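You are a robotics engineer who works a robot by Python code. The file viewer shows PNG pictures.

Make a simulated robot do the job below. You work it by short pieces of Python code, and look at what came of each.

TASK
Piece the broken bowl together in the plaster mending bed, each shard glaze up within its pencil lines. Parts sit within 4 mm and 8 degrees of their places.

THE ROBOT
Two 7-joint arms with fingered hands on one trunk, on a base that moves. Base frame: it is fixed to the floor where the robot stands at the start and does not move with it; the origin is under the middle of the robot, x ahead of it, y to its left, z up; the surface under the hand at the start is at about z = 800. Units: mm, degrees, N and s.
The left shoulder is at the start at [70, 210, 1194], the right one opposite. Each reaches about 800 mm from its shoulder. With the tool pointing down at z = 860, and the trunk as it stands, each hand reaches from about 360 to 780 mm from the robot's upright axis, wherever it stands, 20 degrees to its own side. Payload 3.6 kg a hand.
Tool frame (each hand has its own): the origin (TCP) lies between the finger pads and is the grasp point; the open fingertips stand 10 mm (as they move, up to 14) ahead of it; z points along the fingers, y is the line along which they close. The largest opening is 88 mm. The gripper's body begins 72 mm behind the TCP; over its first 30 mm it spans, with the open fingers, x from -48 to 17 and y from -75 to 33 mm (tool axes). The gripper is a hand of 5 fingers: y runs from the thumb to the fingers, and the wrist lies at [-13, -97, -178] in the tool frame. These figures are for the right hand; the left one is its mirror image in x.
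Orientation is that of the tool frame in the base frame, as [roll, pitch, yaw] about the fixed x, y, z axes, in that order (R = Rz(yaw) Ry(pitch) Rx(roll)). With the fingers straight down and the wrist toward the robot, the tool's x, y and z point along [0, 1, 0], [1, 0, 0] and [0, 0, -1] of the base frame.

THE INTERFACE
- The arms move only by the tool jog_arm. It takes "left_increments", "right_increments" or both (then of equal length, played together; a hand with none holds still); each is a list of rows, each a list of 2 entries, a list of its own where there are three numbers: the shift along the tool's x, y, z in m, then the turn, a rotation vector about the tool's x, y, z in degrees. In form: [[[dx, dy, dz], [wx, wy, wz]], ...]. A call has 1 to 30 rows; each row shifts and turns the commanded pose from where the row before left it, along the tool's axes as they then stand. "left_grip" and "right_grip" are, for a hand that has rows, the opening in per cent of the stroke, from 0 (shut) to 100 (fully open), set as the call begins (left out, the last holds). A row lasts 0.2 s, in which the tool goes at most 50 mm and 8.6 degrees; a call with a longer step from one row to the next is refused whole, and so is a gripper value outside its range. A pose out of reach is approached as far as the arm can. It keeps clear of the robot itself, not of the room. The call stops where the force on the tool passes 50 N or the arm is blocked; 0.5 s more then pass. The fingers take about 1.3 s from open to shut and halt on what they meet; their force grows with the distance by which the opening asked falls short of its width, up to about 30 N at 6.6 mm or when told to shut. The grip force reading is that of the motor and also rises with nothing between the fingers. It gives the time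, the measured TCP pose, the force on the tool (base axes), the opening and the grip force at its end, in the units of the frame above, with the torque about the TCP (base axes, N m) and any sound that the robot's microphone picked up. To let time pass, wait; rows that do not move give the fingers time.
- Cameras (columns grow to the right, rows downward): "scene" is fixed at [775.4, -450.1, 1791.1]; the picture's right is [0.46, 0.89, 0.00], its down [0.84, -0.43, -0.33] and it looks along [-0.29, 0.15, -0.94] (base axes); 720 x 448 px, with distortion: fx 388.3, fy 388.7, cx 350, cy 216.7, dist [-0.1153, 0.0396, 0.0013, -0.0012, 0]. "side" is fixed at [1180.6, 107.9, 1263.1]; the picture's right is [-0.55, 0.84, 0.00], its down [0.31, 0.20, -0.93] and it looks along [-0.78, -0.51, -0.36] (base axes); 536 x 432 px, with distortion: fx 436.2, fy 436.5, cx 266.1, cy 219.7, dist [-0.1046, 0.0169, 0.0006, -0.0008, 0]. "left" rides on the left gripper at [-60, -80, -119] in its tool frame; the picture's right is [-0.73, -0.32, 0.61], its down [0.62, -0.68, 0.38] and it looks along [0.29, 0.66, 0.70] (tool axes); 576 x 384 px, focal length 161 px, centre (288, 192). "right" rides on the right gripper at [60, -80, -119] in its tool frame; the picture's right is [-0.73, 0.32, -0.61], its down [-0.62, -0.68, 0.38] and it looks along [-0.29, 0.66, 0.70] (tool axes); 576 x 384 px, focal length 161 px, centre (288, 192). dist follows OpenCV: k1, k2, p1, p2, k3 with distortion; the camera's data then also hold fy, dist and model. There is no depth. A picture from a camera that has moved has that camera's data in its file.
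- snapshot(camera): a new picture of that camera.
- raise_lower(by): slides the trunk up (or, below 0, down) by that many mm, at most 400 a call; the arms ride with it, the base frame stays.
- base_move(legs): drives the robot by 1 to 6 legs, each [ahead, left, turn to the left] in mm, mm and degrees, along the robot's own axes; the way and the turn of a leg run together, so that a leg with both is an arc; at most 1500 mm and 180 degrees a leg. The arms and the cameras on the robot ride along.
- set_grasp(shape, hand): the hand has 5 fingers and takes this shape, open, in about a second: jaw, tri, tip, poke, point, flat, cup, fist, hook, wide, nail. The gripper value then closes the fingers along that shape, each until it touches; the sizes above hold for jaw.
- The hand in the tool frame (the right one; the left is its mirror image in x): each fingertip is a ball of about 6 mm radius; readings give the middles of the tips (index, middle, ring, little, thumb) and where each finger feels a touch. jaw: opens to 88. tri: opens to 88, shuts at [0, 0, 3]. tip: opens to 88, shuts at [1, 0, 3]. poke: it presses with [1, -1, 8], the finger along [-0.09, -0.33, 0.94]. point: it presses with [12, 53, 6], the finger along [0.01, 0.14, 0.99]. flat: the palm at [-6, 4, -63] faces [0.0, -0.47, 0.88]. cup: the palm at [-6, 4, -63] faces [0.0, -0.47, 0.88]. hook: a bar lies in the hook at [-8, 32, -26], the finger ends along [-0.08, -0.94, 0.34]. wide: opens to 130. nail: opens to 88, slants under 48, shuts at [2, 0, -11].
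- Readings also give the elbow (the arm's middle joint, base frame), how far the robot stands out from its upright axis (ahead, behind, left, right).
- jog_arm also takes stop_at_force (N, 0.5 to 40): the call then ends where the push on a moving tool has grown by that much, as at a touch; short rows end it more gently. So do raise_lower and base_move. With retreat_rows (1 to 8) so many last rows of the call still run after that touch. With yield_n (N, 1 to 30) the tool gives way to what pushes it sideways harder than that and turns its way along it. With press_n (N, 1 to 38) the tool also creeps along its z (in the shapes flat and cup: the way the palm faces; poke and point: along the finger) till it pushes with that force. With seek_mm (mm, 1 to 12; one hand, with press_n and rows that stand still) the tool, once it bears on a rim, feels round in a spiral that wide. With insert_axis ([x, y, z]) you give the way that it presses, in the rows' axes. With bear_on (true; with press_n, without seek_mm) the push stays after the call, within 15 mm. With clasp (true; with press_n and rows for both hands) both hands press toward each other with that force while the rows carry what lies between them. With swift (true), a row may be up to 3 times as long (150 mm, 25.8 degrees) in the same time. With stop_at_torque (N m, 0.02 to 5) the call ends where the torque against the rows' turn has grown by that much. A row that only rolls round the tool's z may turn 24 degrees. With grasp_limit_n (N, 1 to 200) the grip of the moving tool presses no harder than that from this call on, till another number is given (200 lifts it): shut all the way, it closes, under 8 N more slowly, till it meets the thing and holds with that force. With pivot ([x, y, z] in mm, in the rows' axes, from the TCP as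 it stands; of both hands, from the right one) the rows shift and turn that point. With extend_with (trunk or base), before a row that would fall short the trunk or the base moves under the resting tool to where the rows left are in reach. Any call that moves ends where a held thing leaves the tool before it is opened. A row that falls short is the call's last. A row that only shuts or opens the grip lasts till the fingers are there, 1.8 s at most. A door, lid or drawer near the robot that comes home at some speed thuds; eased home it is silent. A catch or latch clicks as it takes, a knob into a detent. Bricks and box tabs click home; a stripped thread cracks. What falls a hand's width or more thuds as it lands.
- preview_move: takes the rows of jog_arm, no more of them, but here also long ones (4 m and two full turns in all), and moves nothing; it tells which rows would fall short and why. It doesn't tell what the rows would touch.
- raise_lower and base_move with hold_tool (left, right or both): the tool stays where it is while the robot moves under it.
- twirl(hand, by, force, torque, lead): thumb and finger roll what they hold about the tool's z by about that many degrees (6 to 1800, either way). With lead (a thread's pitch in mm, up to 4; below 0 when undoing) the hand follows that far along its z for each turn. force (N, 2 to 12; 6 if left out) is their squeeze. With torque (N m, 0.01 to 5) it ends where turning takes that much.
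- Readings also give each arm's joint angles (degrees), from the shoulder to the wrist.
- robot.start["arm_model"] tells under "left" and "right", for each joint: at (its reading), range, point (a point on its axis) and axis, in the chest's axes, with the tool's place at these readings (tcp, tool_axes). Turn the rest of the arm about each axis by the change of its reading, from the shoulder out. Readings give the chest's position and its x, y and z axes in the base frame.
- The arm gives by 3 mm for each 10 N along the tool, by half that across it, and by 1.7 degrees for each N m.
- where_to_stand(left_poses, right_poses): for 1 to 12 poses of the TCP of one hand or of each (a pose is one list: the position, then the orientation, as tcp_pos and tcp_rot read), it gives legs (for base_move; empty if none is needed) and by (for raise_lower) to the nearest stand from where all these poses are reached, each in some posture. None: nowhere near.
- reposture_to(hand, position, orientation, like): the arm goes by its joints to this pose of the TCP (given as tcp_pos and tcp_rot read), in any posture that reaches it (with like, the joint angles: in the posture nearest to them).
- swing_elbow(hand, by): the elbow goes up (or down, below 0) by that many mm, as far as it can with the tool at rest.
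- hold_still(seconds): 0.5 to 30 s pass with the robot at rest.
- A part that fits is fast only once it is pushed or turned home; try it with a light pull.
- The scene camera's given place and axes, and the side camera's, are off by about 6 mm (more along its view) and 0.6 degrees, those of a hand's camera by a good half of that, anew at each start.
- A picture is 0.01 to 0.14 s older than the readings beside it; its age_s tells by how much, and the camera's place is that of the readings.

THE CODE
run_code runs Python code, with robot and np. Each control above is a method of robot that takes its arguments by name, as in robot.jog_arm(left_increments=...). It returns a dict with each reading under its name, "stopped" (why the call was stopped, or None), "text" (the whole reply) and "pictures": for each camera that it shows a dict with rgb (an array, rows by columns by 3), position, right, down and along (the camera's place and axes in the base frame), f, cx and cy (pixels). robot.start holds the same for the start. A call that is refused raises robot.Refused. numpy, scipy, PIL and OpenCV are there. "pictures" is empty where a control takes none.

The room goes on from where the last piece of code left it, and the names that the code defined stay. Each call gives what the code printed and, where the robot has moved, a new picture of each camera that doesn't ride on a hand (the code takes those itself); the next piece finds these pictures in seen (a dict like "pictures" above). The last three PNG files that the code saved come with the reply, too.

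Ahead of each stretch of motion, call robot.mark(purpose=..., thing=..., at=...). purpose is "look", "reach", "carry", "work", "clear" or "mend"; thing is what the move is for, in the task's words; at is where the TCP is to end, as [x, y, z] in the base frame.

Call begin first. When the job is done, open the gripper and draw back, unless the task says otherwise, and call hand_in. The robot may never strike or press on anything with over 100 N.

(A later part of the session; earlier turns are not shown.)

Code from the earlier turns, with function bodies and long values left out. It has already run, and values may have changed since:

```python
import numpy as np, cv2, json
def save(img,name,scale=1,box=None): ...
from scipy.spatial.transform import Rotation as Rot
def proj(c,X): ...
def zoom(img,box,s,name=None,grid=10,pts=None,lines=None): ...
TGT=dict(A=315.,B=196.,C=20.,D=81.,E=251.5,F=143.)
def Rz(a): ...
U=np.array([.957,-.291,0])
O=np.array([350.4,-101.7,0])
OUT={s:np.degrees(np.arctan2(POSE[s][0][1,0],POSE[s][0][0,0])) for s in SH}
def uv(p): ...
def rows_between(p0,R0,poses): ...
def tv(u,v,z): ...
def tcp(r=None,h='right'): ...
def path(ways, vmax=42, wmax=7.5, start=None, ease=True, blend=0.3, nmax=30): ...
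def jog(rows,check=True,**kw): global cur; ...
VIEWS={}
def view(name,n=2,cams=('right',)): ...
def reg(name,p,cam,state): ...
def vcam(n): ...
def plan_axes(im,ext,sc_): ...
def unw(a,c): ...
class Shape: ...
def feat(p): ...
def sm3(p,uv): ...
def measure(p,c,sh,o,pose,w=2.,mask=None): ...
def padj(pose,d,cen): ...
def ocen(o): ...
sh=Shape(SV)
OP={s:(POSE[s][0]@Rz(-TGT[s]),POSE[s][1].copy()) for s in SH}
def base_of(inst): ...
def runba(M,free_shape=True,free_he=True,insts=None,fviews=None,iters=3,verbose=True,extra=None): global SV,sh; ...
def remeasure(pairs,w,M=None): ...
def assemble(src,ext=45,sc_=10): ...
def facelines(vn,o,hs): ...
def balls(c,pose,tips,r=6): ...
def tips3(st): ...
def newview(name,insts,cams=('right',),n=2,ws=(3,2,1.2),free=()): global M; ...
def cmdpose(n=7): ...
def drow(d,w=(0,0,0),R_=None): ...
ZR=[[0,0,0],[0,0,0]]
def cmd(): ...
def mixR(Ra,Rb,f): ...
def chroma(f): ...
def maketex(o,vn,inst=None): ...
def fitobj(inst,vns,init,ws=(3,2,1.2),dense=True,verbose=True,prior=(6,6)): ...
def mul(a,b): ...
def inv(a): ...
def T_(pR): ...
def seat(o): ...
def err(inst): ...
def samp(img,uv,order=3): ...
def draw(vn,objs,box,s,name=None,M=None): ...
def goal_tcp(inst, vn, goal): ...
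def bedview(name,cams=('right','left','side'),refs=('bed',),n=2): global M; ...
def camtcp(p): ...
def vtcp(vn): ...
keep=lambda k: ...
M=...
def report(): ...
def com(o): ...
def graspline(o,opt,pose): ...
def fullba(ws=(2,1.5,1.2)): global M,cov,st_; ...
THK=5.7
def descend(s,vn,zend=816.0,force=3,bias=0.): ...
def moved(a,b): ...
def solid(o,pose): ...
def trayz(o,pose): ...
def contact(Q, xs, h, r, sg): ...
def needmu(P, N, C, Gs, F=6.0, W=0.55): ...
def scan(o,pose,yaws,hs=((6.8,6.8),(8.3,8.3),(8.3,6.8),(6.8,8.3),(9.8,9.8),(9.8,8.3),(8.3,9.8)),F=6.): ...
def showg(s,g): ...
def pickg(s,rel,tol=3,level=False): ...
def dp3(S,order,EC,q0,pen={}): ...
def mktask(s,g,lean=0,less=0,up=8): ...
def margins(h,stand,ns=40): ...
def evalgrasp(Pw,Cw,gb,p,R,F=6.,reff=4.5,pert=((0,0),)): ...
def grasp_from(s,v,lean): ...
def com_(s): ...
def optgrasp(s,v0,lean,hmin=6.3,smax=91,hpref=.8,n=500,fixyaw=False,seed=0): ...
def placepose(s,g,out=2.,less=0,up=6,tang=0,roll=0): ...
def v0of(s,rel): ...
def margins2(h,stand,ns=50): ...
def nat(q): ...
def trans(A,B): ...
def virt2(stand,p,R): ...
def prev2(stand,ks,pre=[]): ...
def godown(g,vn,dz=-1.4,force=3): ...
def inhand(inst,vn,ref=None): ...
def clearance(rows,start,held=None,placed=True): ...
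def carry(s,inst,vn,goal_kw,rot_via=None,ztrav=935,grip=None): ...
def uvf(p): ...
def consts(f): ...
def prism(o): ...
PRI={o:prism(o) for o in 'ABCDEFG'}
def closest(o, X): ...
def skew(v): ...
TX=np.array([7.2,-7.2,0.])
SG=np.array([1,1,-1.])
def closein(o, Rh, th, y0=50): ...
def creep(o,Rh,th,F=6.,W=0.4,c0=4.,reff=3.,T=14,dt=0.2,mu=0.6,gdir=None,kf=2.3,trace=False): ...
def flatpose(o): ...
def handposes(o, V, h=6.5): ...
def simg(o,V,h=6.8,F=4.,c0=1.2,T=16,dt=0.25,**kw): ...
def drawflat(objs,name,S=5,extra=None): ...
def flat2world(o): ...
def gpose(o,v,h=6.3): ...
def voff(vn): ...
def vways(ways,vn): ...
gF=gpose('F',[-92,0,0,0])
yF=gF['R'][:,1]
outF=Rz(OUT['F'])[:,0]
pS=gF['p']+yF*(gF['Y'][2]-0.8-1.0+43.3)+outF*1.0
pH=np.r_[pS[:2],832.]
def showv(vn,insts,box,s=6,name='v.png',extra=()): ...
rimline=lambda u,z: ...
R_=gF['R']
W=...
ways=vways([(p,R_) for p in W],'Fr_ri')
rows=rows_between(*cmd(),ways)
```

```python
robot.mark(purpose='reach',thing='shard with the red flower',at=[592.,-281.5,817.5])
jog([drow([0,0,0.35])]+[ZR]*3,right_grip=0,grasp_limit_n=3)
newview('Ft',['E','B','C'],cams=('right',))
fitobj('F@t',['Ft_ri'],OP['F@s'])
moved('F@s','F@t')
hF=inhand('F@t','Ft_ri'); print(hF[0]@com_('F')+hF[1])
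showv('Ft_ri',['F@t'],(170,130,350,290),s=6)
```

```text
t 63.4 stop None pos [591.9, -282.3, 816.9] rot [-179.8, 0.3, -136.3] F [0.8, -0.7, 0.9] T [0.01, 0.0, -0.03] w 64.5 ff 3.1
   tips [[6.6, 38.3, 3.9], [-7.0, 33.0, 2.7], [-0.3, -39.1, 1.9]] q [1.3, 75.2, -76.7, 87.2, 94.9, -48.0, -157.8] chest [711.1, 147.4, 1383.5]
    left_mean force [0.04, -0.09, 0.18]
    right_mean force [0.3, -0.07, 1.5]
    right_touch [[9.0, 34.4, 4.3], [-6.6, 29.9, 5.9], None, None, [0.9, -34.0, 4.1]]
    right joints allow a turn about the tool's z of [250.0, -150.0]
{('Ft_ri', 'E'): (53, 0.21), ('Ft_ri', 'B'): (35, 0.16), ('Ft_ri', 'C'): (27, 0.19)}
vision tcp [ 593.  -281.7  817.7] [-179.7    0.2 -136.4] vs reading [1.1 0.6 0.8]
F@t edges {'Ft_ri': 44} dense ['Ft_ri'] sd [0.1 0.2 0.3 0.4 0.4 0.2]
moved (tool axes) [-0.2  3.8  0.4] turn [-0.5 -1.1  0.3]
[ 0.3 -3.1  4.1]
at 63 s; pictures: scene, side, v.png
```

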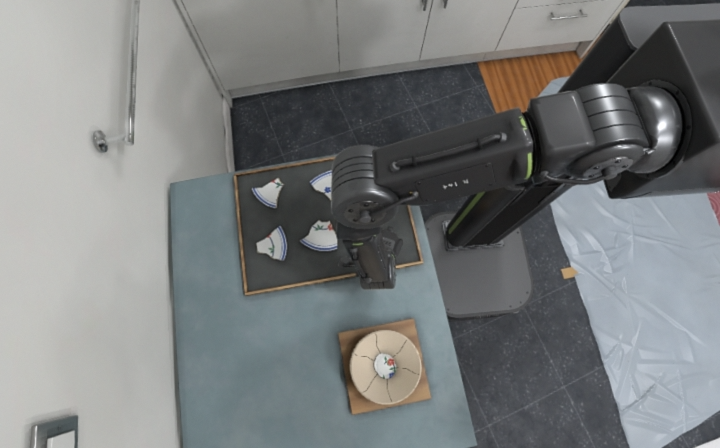

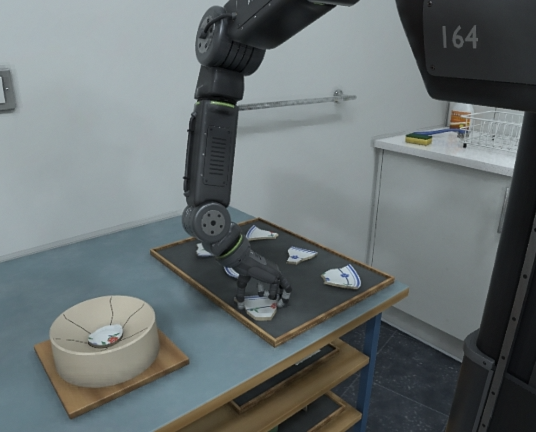

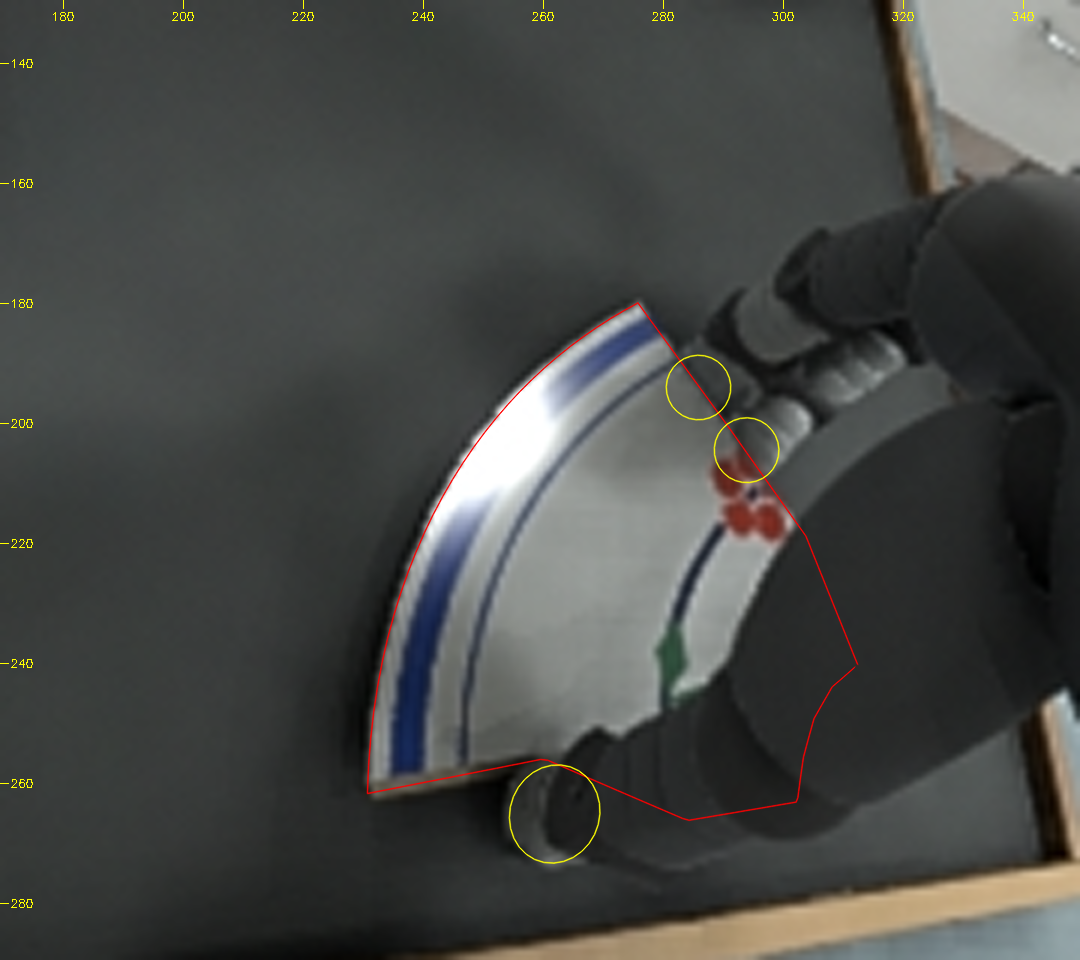

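```python
APX=OP['bed'][1].copy(); print(APX, seat('F'), sh.gap, sh.bR, sh.bRin, sh.bh, OP['bed'][0])
PLACED=['G']
def seatp(s,out=0,up=0,tang=0):
    S=seat(s); Q=Rz(TGT[s]); return S[0],S[1]+out*Q[:,0]+tang*Q[:,1]+[0,0,out*sh.tn+up]
def handat(s,h,**k):
    R,t=mul(seatp(s,**k),inv(h)); return t,R
def poses_of(rows,start,sub=3):
    p,R=np.array(start[0],float),start[1].copy(); out=[]
    for d,w in rows:
        d=np.array(d)*1000; w=np.radians(w)
        for f in np.arange(1,sub+1)/sub: out.append((p+R@d*f,R@Rot.from_rotvec(w*f).as_matrix()))
        p,R=out[-1]
    return out
def envtop(X,placed=True):
    r=np.hypot(X[:,0]-APX[0],X[:,1]-APX[1]); z=np.full(len(X),808.7)
    u=(X-O)@U if len(np.shape(O)) and len(O)==3 else None
    z=np.where(r<130,815,z)
    cone=APX[2]+np.minimum(r,82)*sh.tn-THK
    z=np.where(r<84,np.maximum(cone,APX[2]+13),z)
    az=np.degrees(np.arctan2(X[:,1]-APX[1],X[:,0]-APX[0]))
    for o in PLACED:
        if o=='G': z=np.where(r<29,np.maximum(z,APX[2]+np.maximum(r*sh.tn,8)),z); continue
        m=(np.abs((az-TGT[o]+180)%360-180)<42)&(r<94)
        if m.any():
            from cv2 import pointPolygonTest
            poly=PRI[o][::6,:2].astype(np.float32)
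            for i in np.where(m)[0]:
                if pointPolygonTest(poly,(float(X[i,0]-APX[0]),float(X[i,1]-APX[1])),True)>-0.2: z[i]=max(z[i],APX[2]+r[i]*sh.tn)
    return z
def tippts(Y):
    P=[]
    for x,y,sg in zip(TX,Y,SG):
        P+=[[x,y,9.3],[x,y+sg*3.5,9.5],[x+4,y,7.5],[x-4,y,7.5],[x,y+sg*6.5,5],[x,y-sg*4,7.2]]
    return np.array(P)
def clear2(rows,start,s,h,Y):
    B=(PRI[s][::12]-[0,0,THK])@h[0].T+h[1]; Tp=tippts(Y); a=[];b=[]
    for k,(p,R) in enumerate(poses_of(rows,start)):
        X=B@R.T+p; a.append((X[:,2]-envtop(X)).min()); X=Tp@R.T+p; b.append((X[:,2]-envtop(X)).min())
    a=np.array(a).reshape(-1,3).min(1); b=np.array(b).reshape(-1,3).min(1)
    print('shard clearance',a); print('tip clearance',b)
YF=np.array([38.5,34,-38.5])
for up in (6,7,8,10):
    p,R=handat('F',hF,out=1.5,up=up); X=tippts(YF)@R.T+p; print(up,(X[:,2]-envtop(X)).reshape(3,-1).min(1))
p0,R0_=cmd(); pv,Rv=vtcp('Ft_ri')
pg,Rg=handat('F',hF,out=3,up=14); p3,_=handat('F',hF,out=45,up=22)
ways=[(pv+[0,0,18],Rv),(np.r_[(pv*0.55+p3*0.45)[:2],885],mixR(Rv,Rg,0.5)),(p3,mixR(Rv,Rg,0.9)),(pg,Rg)]
rows=path(vways(ways,'Ft_ri'),start=cmd(),vmax=44,wmax=8.3,blend=0.5); print(len(rows),pg,p3)
print(np.array([np.linalg.norm(r[0])*1000 for r in rows]),np.array([np.linalg.norm(r[1]) for r in rows]))
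clear2(rows,(pv,Rv),'F',hF,YF)
print(robot.preview_move(right_increments=rows)['text'][:600])
```

```text
[ 845.9 -409.6  826. ] (array([[1., 0., 0.],
       [0., 1., 0.],
       [0., 0., 1.]]), array([ 845.9, -409.6,  831.7])) -0.03920875806751169 79.90735191530722 20.0 45.01309789054546 [[1. 0. 0.]
 [0. 1. 0.]
 [0. 0. 1.]]
6 [2.8 1.8 3.9]
7 [3.8 2.8 4.9]
8 [4.8 3.8 5.9]
10 [6.8 5.8 7.9]
12 [ 800.3 -369.3  886.3] [ 766.8 -344.   919.8]
[19.4 19.8 17.8 17.8 17.9 19.1 23.3 24.7 24.8 25.  35.2 21. ] [3.3 7.9 7.9 7.9 7.9 7.9 7.9 7.9 7.9 7.9 7.8 3.5]
shard clearance [ 6.6 21.8 31.2 38.1 45.  51.9 58.5 60.5 64.7 16.2 21.8 14.2]
tip clearance [ 5.6 21.2 31.5 39.7 48.2 57.  65.8 74.3 83.1 84.9 17.5 10.2]
every row is in reach
right fingertips at the last pose, as now bent (base frame): [[816.0, -333.0, 885.0], [822.0, -346.0, 879.0], [830.0, -400.0, 917.0], [837.0, -407.0, 917.0], [774.0, -399.0, 883.0]]
at 63 s; pictures: scene, side
```

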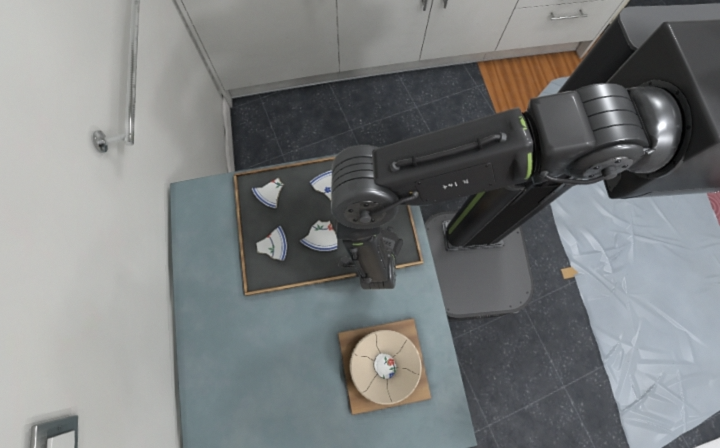

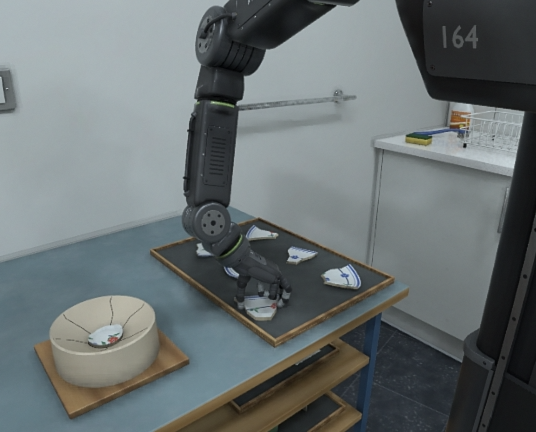

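```python
from cv2 import pointPolygonTest
def envtop(X,placed=True):
    r=np.hypot(X[:,0]-APX[0],X[:,1]-APX[1]); z=np.full(len(X),808.7)
    z=np.where(r<135,815,z)
    z=np.where(r<82,np.clip(APX[2]+r*sh.tn,APX[2]+10,APX[2]+45.),z)
    for o in PLACED:
        if o=='G': z=np.where(r<28,np.maximum(z,APX[2]+THK+np.maximum(r*sh.tn,12)),z); continue
        Rm,t=OP[o+'@b']; poly=(PRI[o][::6]@Rm.T+t)[:,:2].astype(np.float32); c=poly.mean(0)
        for i in np.where(np.hypot(*(X[:,:2]-c).T)<60)[0]:
            if pointPolygonTest(poly,(float(X[i,0]),float(X[i,1])),True)>-0.2: z[i]=max(z[i],APX[2]+THK+r[i]*sh.tn)
    return z
for up in (6,7,8,10):
    p,R=handat('F',hF,out=1.5,up=up); X=tippts(YF)@R.T+p; print(up,(X[:,2]-envtop(X)).reshape(3,-1).min(1))
pg,Rg=handat('F',hF,out=3,up=17); p3,_=handat('F',hF,out=45,up=24)
ways=[(pv+[0,0,20],Rv),(np.r_[(pv*0.55+p3*0.45)[:2],885],mixR(Rv,Rg,0.5)),(p3,mixR(Rv,Rg,0.9)),(pg,Rg)]
rows=path(vways(ways,'Ft_ri'),start=cmd(),vmax=44,wmax=8.3,blend=0.5); print(len(rows),pg,p3)
clear2(rows,(pv,Rv),'F',hF,YF)
robot.mark(purpose='carry',thing='shard with the red flower',at=[float(x) for x in handat('F',hF,out=1.5,up=8)[0]])
jog(rows)
bedview('Fu',cams=('right','side'),refs=('bed',))
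```

```text
6 [ 1.4 -3.9 -1.7]
7 [ 2.4 -2.9 -0.7]
8 [ 3.4 -1.9  0.3]
10 [5.4 0.1 2.3]
12 [ 800.3 -369.3  889.3] [ 766.8 -344.   921.8]
shard clearance [ 6.9 22.9 32.3 38.9 45.5 52.  58.6 59.  65.6 17.5 18.2 11.7]
tip clearance [ 5.9 22.3 32.6 40.4 48.6 57.1 65.8 74.8 81.3 86.3 75.4  7.5]
t 66.4 stop None pos [801.0, -369.6, 886.5] rot [179.9, -31.0, 142.7] F [-0.4, -0.4, -0.4] T [0.01, -0.02, 0.01] w 64.7 ff 2.4
   tips [[6.6, 38.3, 3.9], [-7.0, 33.0, 2.7], [-0.5, -38.3, 3.6]] q [32.8, 60.2, -75.8, 47.1, 131.4, -81.0, -101.6] chest [712.1, 148.0, 1383.3]
    right_touch [[8.6, 33.9, 4.0], [-5.6, 28.8, 3.5], None, None, [0.1, -33.0, 4.1]]
    right joints allow a turn about the tool's z of [60.0, 0.0]
{('Fu_ri', 'bed'): (32, 0.13), ('Fu_si', 'bed'): (59, 0.17)}
vision tcp [ 800.1 -367.7  886.8] minus reading [-0.9  1.9  0.3]
at 66 s; pictures: scene, side
```

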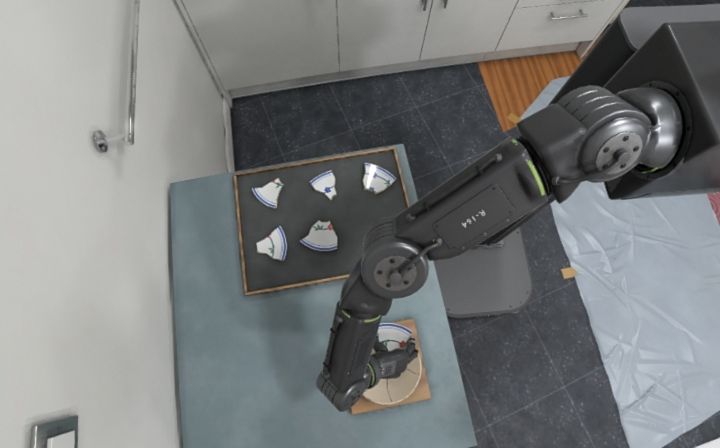

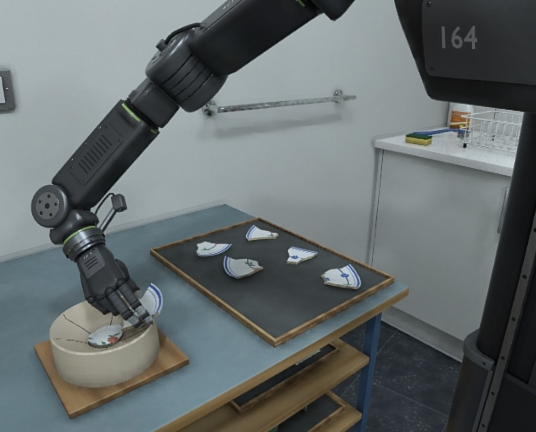

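```python
init=mul(T_(vtcp('Fu_ri')),hF)
fitobj('F@u',['Fu_ri','Fu_si'],init)
hF2=inhand('F@u','Fu_ri')
def drift(h0,h1,s): print('drift',(h1[0]@com_(s)+h1[1])-(h0[0]@com_(s)+h0[1]), np.degrees(Rot.from_matrix(h1[0]@h0[0].T).as_rotvec()))
drift(hF,hF2,'F'); err('F@u')
c=vcam('Fu_ri'); 
draw('Fu_ri',['bed','G@b','F@u'],(170,130,400,330),5,name='v.png')
draw('Fu_si',['bed','G@b','F@u'],(40,260,180,400),7,name='v2.png')
```

```text
F@u edges {'Fu_ri': 55, 'Fu_si': 24} dense ['Fu_ri', 'Fu_si'] sd [0.  0.1 0.1 0.2 0.2 0.1]
drift [0.4 0.3 0.5] [1.1 0.2 0.5]
F@u offset radial,tangential,z [ 4.7 -1.5 16.1] |d| 16.8 rot about radial,tangential,z [ 1.2 -0.4  0.3]
at 66 s; pictures: v.png, v2.png
```

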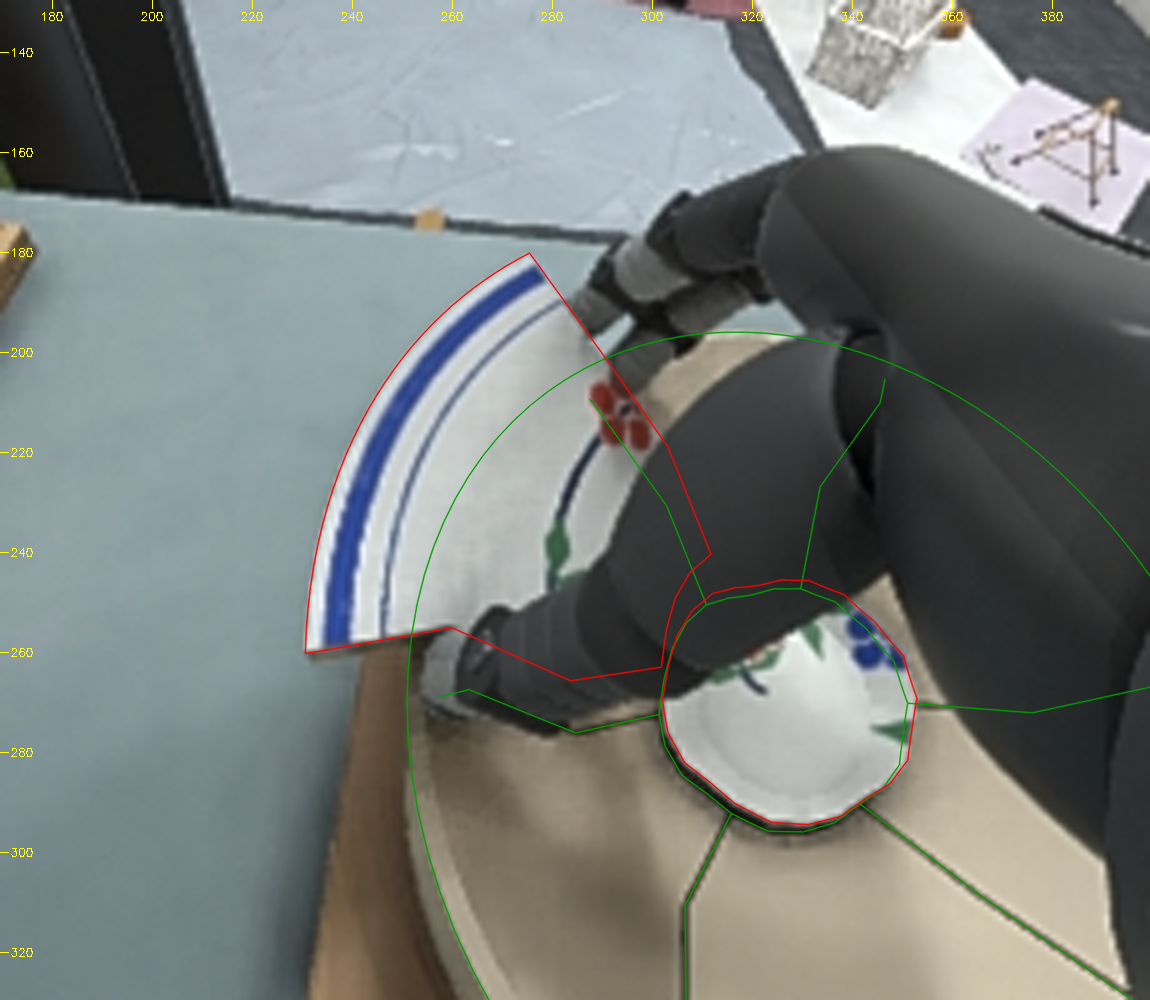

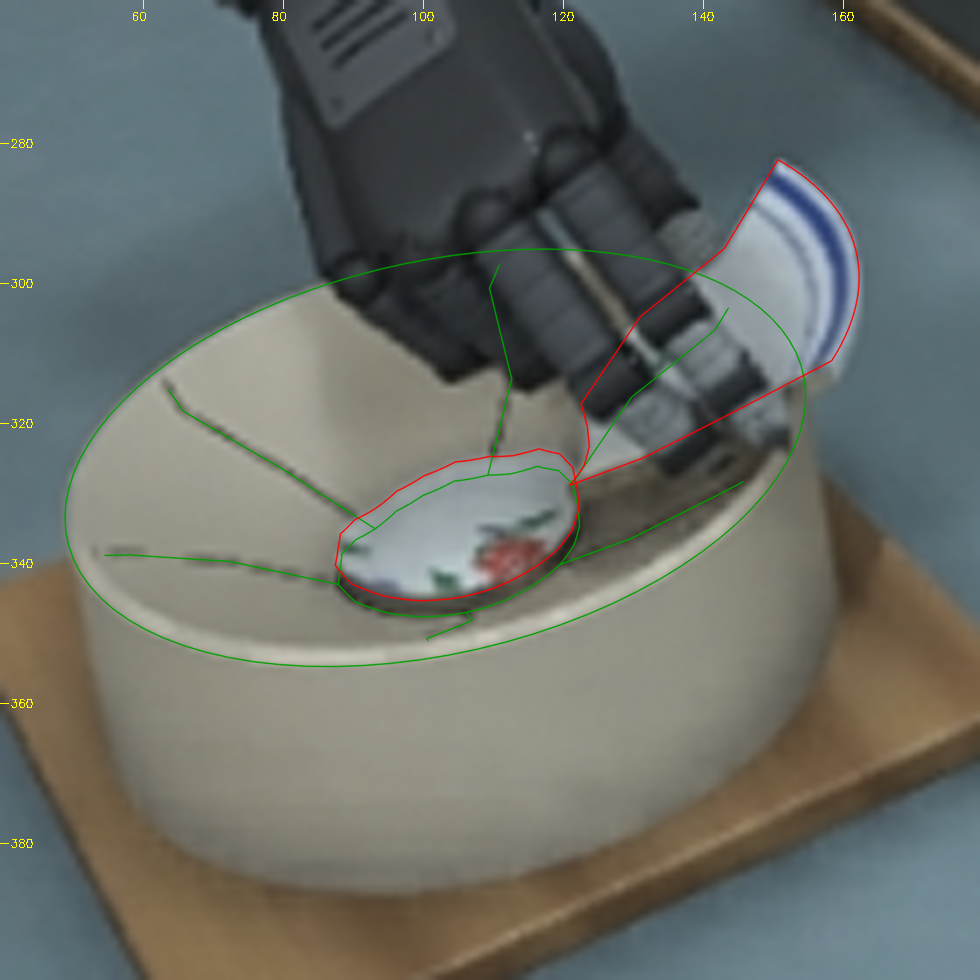

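```python
ways=[handat('F',hF2,out=2.5,up=11.5),handat('F',hF2,out=1.2,up=9.3),handat('F',hF2,out=1.0,up=7.6)]
rows=rows_between(*cmd(),vways(ways,'Fu_ri'))
print([np.round(np.array(r[0])*1000,1) for r in rows])
jog(rows,stop_at_force=2)
bedview('Fv',cams=('right','side'),refs=('bed',))
fitobj('F@v',['Fv_ri','Fv_si'],mul(T_(vtcp('Fv_ri')),hF2))
hF3=inhand('F@v','Fv_ri'); drift(hF,hF3,'F'); err('F@v')
```

```text
[array([-3.4, -1.5,  1.4]), array([-2.6, -0.1,  1.9]), array([-1.1, -0. ,  1.5])]
t 68.4 stop None pos [801.2, -370.5, 881.0] rot [178.8, -30.6, 142.8] F [0.4, 0.0, 0.0] T [0.0, 0.01, 0.02] w 64.7 ff 2.6
   tips [[6.6, 38.3, 3.9], [-7.0, 33.0, 2.7], [-0.5, -38.3, 3.6]] q [39.8, 58.2, -91.5, 42.1, 142.6, -80.0, -107.2] chest [712.0, 147.9, 1382.9]
    right_touch [[8.8, 34.2, 3.8], [-6.1, 29.2, 3.7], None, None, [1.3, -33.5, 3.9]]
    right joints allow a turn about the tool's z of [60.0, 0.0]
{('Fv_ri', 'bed'): (30, 0.19), ('Fv_si', 'bed'): (57, 0.18)}
vision tcp [ 801.5 -370.   879.7] minus reading [ 0.3  0.5 -1.3]
F@v edges {'Fv_ri': 54, 'Fv_si': 24} dense ['Fv_ri', 'Fv_si'] sd [0.  0.1 0.1 0.2 0.2 0.1]
drift [0.4 0.4 0.6] [1.1 0.2 0.6]
F@v offset radial,tangential,z [ 2.3 -0.6  8.9] |d| 9.2 rot about radial,tangential,z [ 0.2 -0.1 -0.1]
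at 68 s; pictures: scene, side
```

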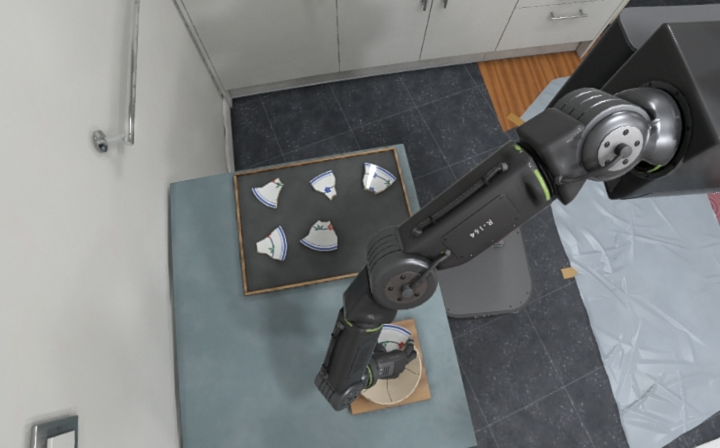

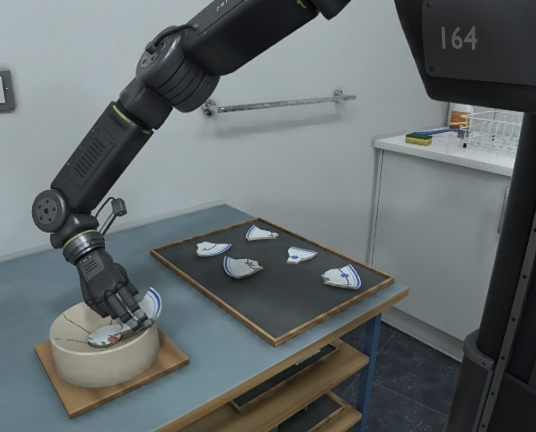

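```python
ways=[handat('F',hF3,out=1.2,up=6.3),handat('F',hF3,out=0.9,up=5.2)]
rows=rows_between(*cmd(),vways(ways,'Fv_ri'))
jog(rows,stop_at_force=2)
bedview('Fw',cams=('right','side'),refs=('bed',))
fitobj('F@w',['Fw_ri','Fw_si'],mul(T_(vtcp('Fw_ri')),hF3))
hF4=inhand('F@w','Fw_ri'); drift(hF,hF4,'F'); err('F@w')
```

```text
t 69.7 stop stopped in row 2 (right hand): the force on the tool changed by as much as was asked; the commanded pose now lies on the row's line, as far along as the tool got pos [801.8, -374.1, 878.3] rot [178.8, -30.6, 142.8] F [0.4, -0.3, -1.3] T [0.0, -0.03, 0.0] w 64.7 ff 3.1
   tips [[6.6, 38.3, 3.9], [-7.0, 33.0, 2.7], [-0.5, -38.3, 3.6]] q [42.0, 57.4, -96.9, 40.4, 146.4, -79.9, -108.9] chest [711.8, 147.0, 1382.6]
    right_touch [[9.6, 34.1, 4.4], [-6.8, 29.5, 3.5], None, None, [0.2, -34.3, 4.3]]
    right joints allow a turn about the tool's z of [60.0, 0.0]
    stopped in row 2 (right hand) the force on the tool changed by as much as was asked; the commanded pose now lies on the row's line, as far along as the tool got
{('Fw_ri', 'bed'): (29, 0.13), ('Fw_si', 'bed'): (57, 0.14)}
vision tcp [ 800.8 -372.4  878.7] minus reading [-1.   1.7  0.4]
F@w edges {'Fw_ri': 54, 'Fw_si': 26} dense ['Fw_ri', 'Fw_si'] sd [0.  0.1 0.1 0.2 0.2 0.1]
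drift [0.3 0.6 1. ] [ 0.8 -0.1  0.3]
F@w offset radial,tangential,z [1.5 1.5 7.5] |d| 7.7 rot about radial,tangential,z [-0.3  0.2 -0. ]
at 70 s; pictures: scene, side
```

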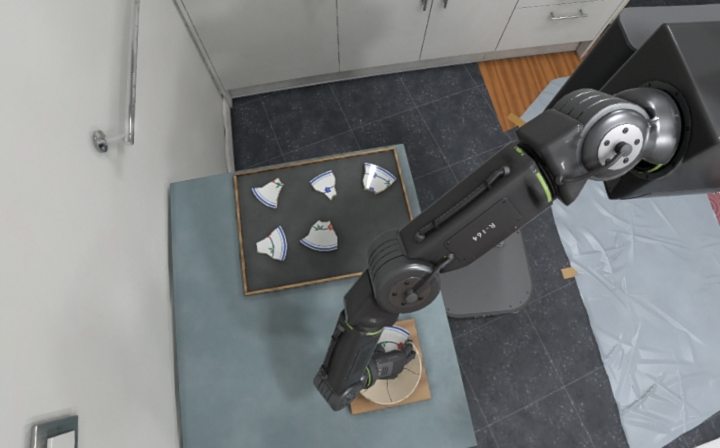

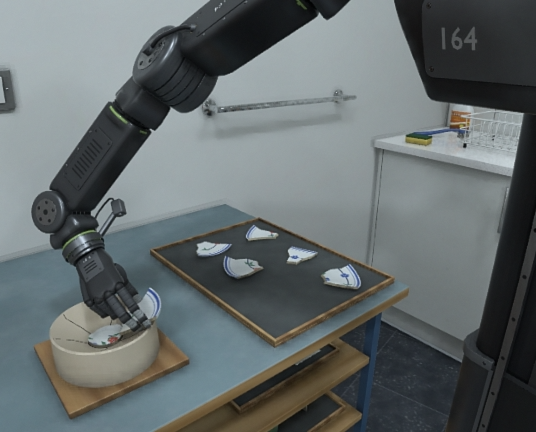

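```python
et=Rz(TGT['F'])[:,1]; er=Rz(TGT['F'])[:,0]
jog([drow(-1.3*et-0.2*er)])
robot.mark(purpose='clear',thing='shard with the red flower',at=[float(x) for x in tcp()[0]])
jog([ZR,ZR],right_grip=84)
bedview('Fx',cams=('right','side'),refs=('bed',))
fitobj('F@b',['Fx_ri','Fx_si'],seatp('F',out=1))
err('F@b')
draw('Fx_ri',['bed','G@b','F@b'],(170,130,400,330),5,name='v.png')
```

```text
t 70.2 stop None pos [802.8, -372.7, 877.0] rot [178.8, -30.6, 142.8] F [0.7, -0.2, 0.1] T [-0.01, 0.05, 0.0] w 64.7 ff 3.1
   tips [[6.6, 38.3, 3.9], [-7.0, 33.0, 2.7], [-0.5, -38.3, 3.6]] q [42.0, 57.1, -96.9, 40.3, 146.3, -79.9, -108.8] chest [711.9, 147.1, 1382.6]
    right_touch [[9.3, 34.0, 4.4], [-5.9, 29.5, 4.4], None, None, [0.4, -35.1, 4.8]]
    right joints allow a turn about the tool's z of [60.0, 0.0]
t 71.7 stop None pos [803.3, -372.8, 877.4] rot [178.8, -30.6, 142.8] F [-0.8, -0.7, 1.2] T [-0.03, -0.02, -0.01] w 73.9 ff 0.1
   tips [[7.7, 42.7, 3.7], [-6.9, 37.1, 3.2], [-0.6, -42.7, 3.1]] q [42.1, 57.2, -96.9, 40.3, 146.3, -79.9, -108.8] chest [712.0, 147.3, 1382.6]
    left_mean force [-0.33, 0.09, -0.1]
    right_mean force [0.26, -0.03, 0.35]
    right_touch [None, [-11.1, 38.3, 9.4], None, None, [-3.3, -48.1, 8.3]]
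    right joints allow a turn about the tool's z of [60.0, 0.0]
{('Fx_ri', 'bed'): (34, 0.15), ('Fx_si', 'bed'): (59, 0.16)}
vision tcp [ 802.6 -371.6  878. ] minus reading [-0.7  1.2  0.6]
F@b edges {'Fx_ri': 6, 'Fx_si': 0} dense ['Fx_ri', 'Fx_si'] sd [0.4 0.8 1.4 1.8 1.4 0.7]
F@b offset radial,tangential,z [15.2 -0.3  6.6] |d| 16.6 rot about radial,tangential,z [ -2.7  -4.7 -21.8]
at 72 s; pictures: scene, side, v.png
```

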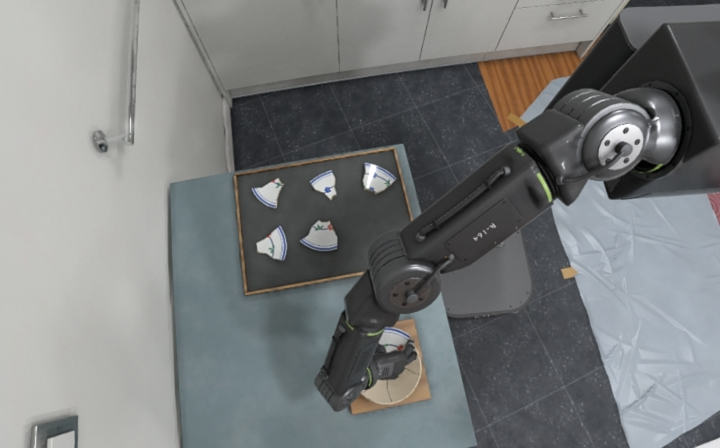

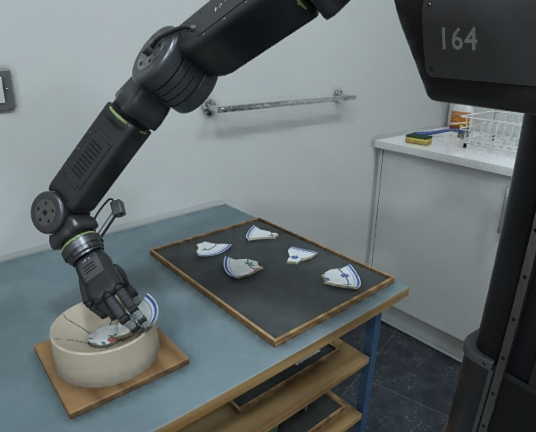

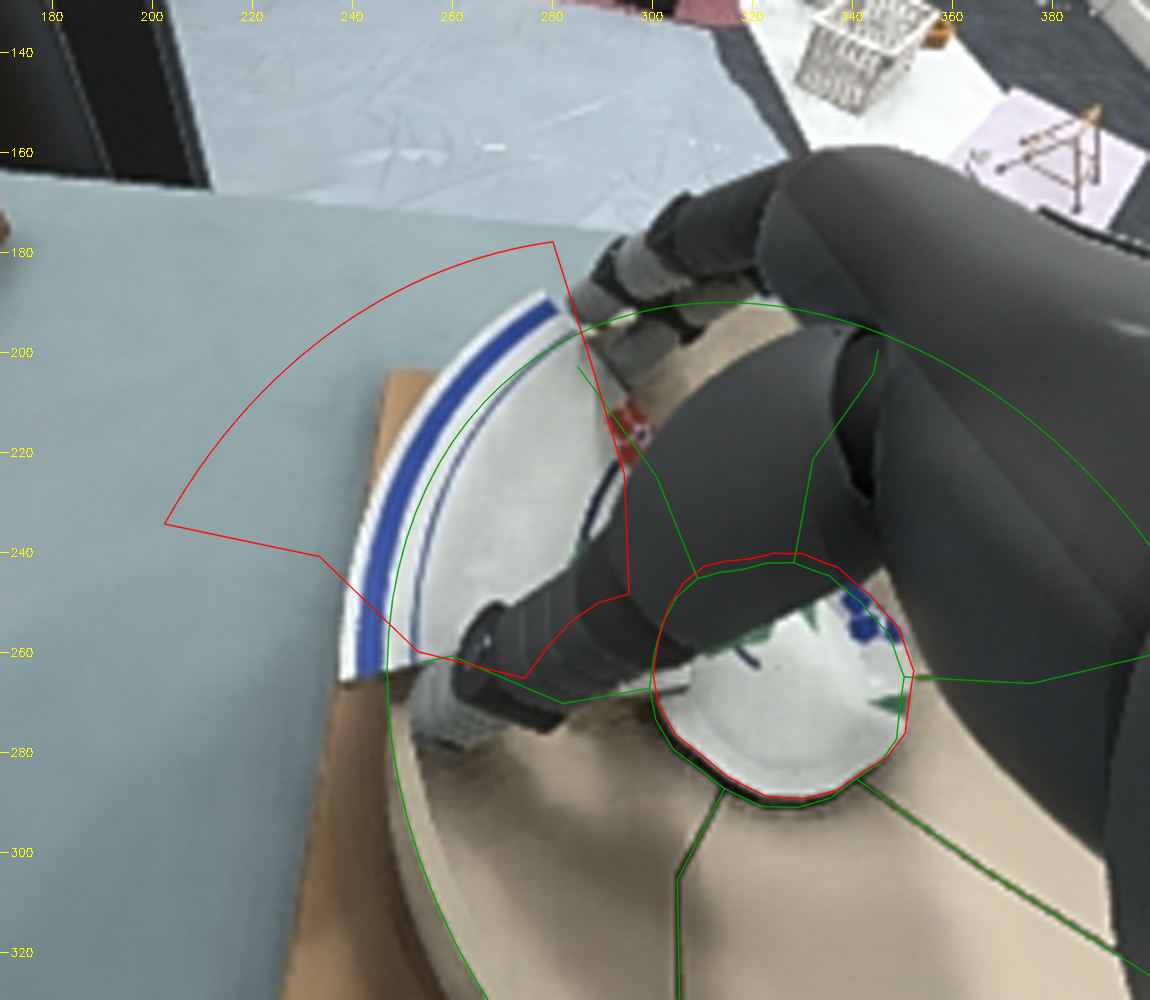

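```python
def tryfit(inst,views,inits,**k):
    best=None
    for ini in inits:
        fitobj(inst,views,ini,verbose=False,**k)
        n=sum(len(M[(v,inst)]['P']) if isinstance(M[(v,inst)],dict) and 'P' in M[(v,inst)] else 0 for v in views)
        print(n,end=' '); err(inst)
        if best is None or n>best[0]: best=(n,OP[inst])
    fitobj(inst,views,best[1]); err(inst)
print(type(M[('Fx_ri','F@b')]), M[('Fx_ri','F@b')].keys() if isinstance(M[('Fx_ri','F@b')],dict) else '')
inits=[]
for out in (-3,-5,-7):
    P=seatp('F',out=out,up=2.5); inits.append(padj(P,np.r_[0,0,0,et*4],ocen('F')))
tryfit('F@b',['Fx_ri','Fx_si'],inits)
draw('Fx_ri',['bed','G@b','F@b'],(220,170,370,310),7,name='v.png')
draw('Fx_si',['bed','G@b','F@b'],(60,270,180,370),9,name='v2.png')
save(VIEWS['Fx_si']['rgb'],'raw.png',scale=9,box=(60,270,180,370))
```

```text
<class 'dict'> dict_keys(['idx', 'e', 'n', 'sig', 'kind'])
0 F@b offset radial,tangential,z [-4.8 -0.5 -0.6] |d| 4.9 rot about radial,tangential,z [0.1 4.  0.2]
0 F@b offset radial,tangential,z [-4.8 -0.5 -0.6] |d| 4.9 rot about radial,tangential,z [0.1 4.  0.2]
0 F@b offset radial,tangential,z [-4.8 -0.5 -0.6] |d| 4.9 rot about radial,tangential,z [0.1 4.  0.2]
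F@b edges {'Fx_ri': 55, 'Fx_si': 27} dense ['Fx_ri', 'Fx_si'] sd [0.1 0.1 0.1 0.2 0.2 0.1]
F@b offset radial,tangential,z [-4.8 -0.5 -0.6] |d| 4.9 rot about radial,tangential,z [0.1 4.  0.2]
at 72 s; pictures: v.png, v2.png, raw.png
```

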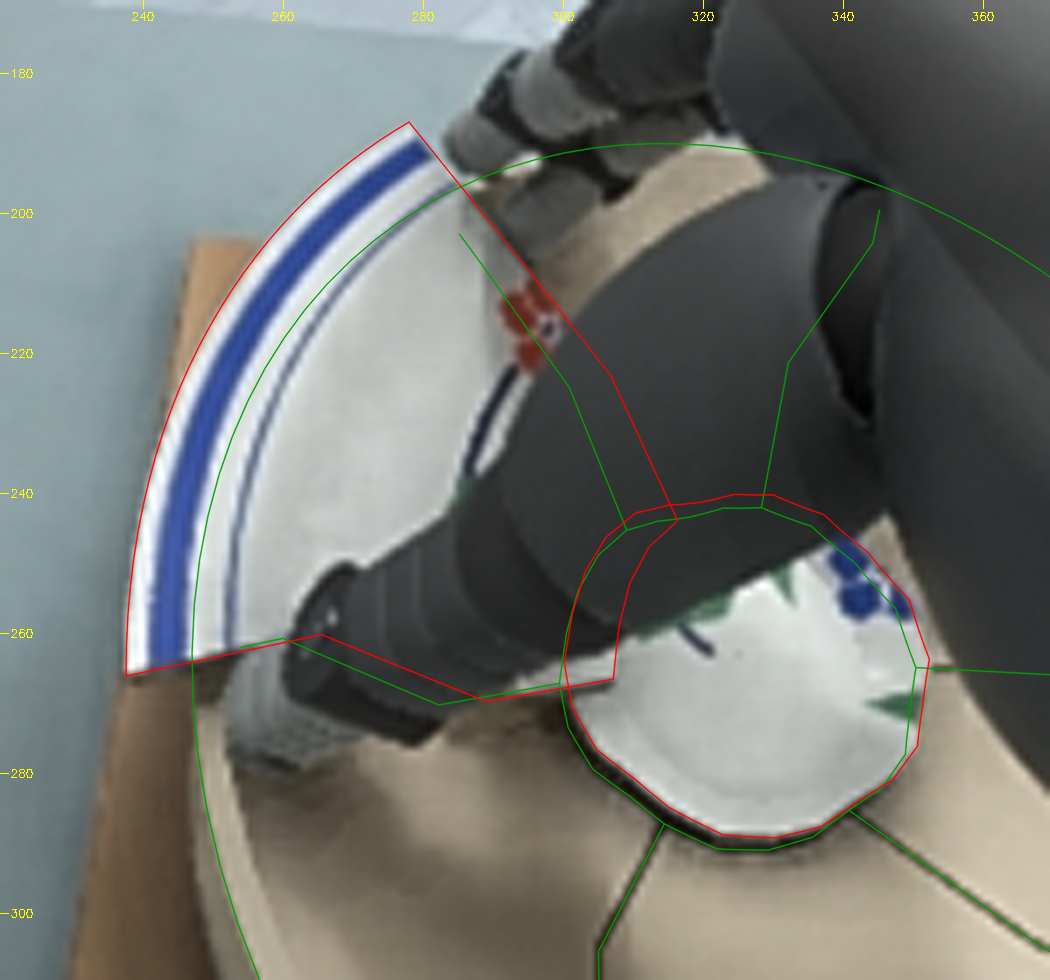

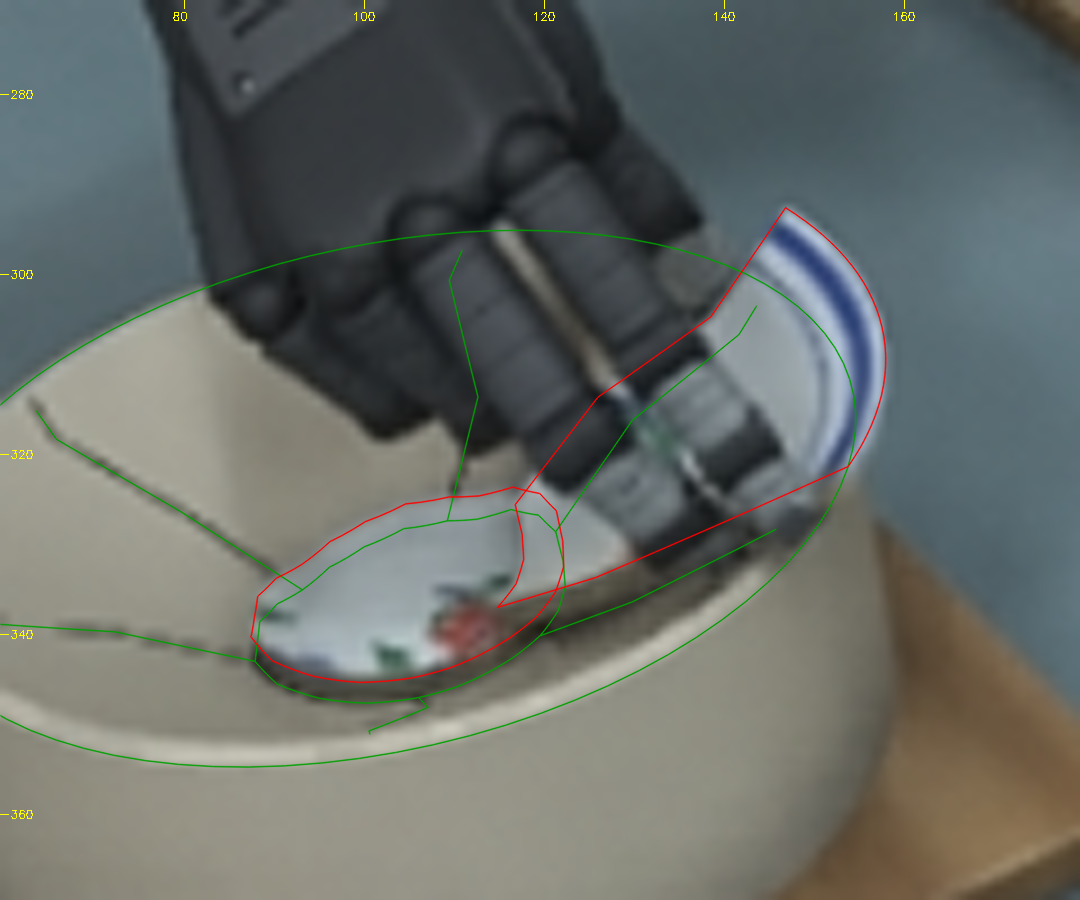

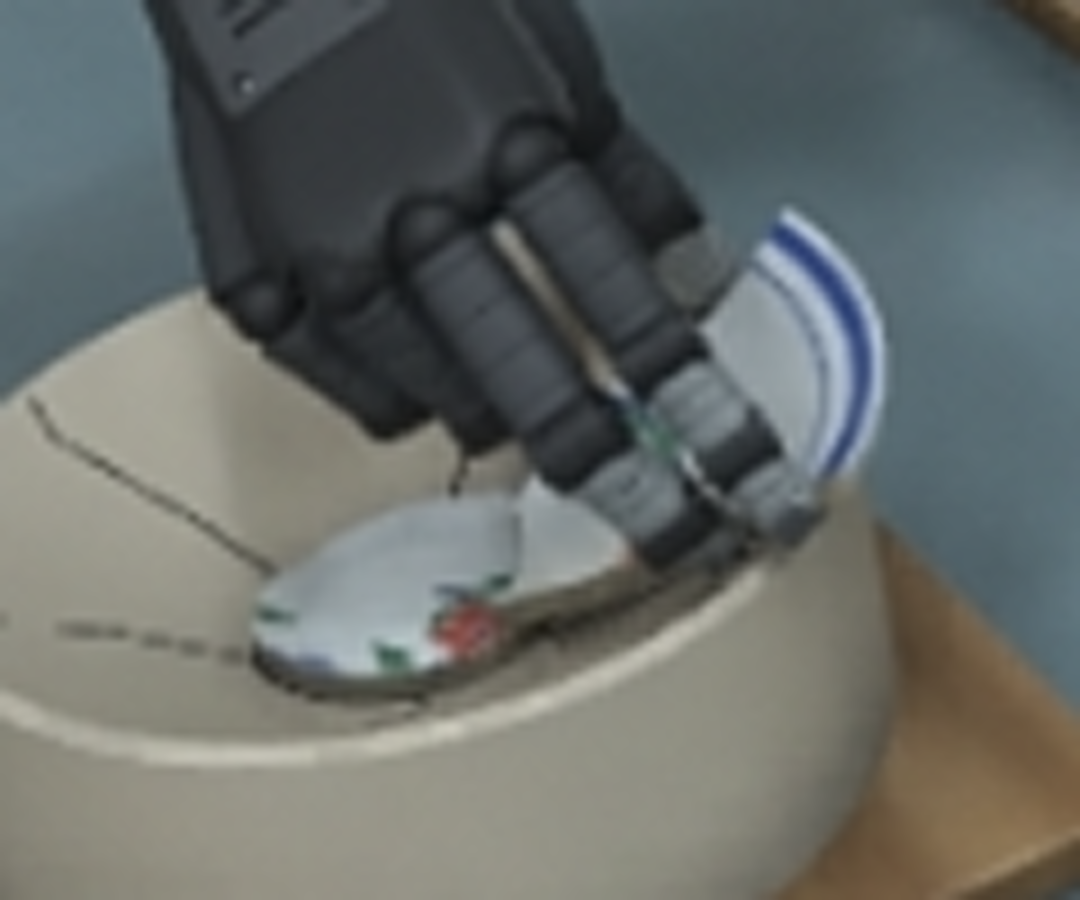

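```python
OP['F@x']=OP['F@b']
es=(er+[0,0,sh.tn]); 
robot.mark(purpose='mend',thing='shard with the red flower, lying on the foot shard',at=[float(x) for x in tcp()[0]+6*es])
jog([ZR],right_grip=0,grasp_limit_n=2.5)
bedview('Fy',cams=('right','side'),refs=('bed',))
fitobj('F@y',['Fy_ri','Fy_si'],OP['F@x']); err('F@y')
hF5=inhand('F@y','Fy_ri'); drift(hF,hF5,'F')
fitobj('G@y',['Fy_ri','Fy_si'],OP['G@b']); err('G@y')
```

```text
t 72.5 stop None pos [803.2, -372.7, 877.3] rot [178.8, -30.6, 142.8] F [0.1, -0.8, 1.0] T [0.0, 0.01, 0.04] w 67.0 ff 2.8
   tips [[7.2, 38.5, 3.0], [-7.3, 34.1, 3.8], [-1.1, -42.2, 3.6]] q [42.1, 57.2, -96.9, 40.3, 146.3, -79.9, -108.8] chest [712.1, 147.3, 1382.6]
    left_mean force [0.15, -0.12, -0.01]
    right_mean force [0.88, -0.25, 1.07]
    right_touch [[7.8, 33.9, 6.9], [-6.5, 28.5, 6.1], None, None, [1.7, -39.6, 5.2]]
    right joints allow a turn about the tool's z of [60.0, 0.0]
{('Fy_ri', 'bed'): (26, 0.11), ('Fy_si', 'bed'): (59, 0.17)}
vision tcp [ 802.6 -371.5  877.8] minus reading [-0.6  1.2  0.5]
F@y edges {'Fy_ri': 51, 'Fy_si': 25} dense ['Fy_ri', 'Fy_si'] sd [0.1 0.1 0.1 0.2 0.2 0.1]
F@y offset radial,tangential,z [-4.3  1.9 -0.2] |d| 4.7 rot about radial,tangential,z [ 0.9  4.6 -0.6]
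drift [-7.6 -1.6  4.2] [ 1.5 -4.5  1.3]
G@y edges {'Fy_ri': 22, 'Fy_si': 21} dense ['Fy_ri', 'Fy_si'] sd [0.1 0.1 0.1 0.4 0.5 0.3]
G@y offset xyz [-0.8  0.5 -0. ] rot [ 0.4 -0.3 -2.2]
at 72 s; pictures: scene, side
```

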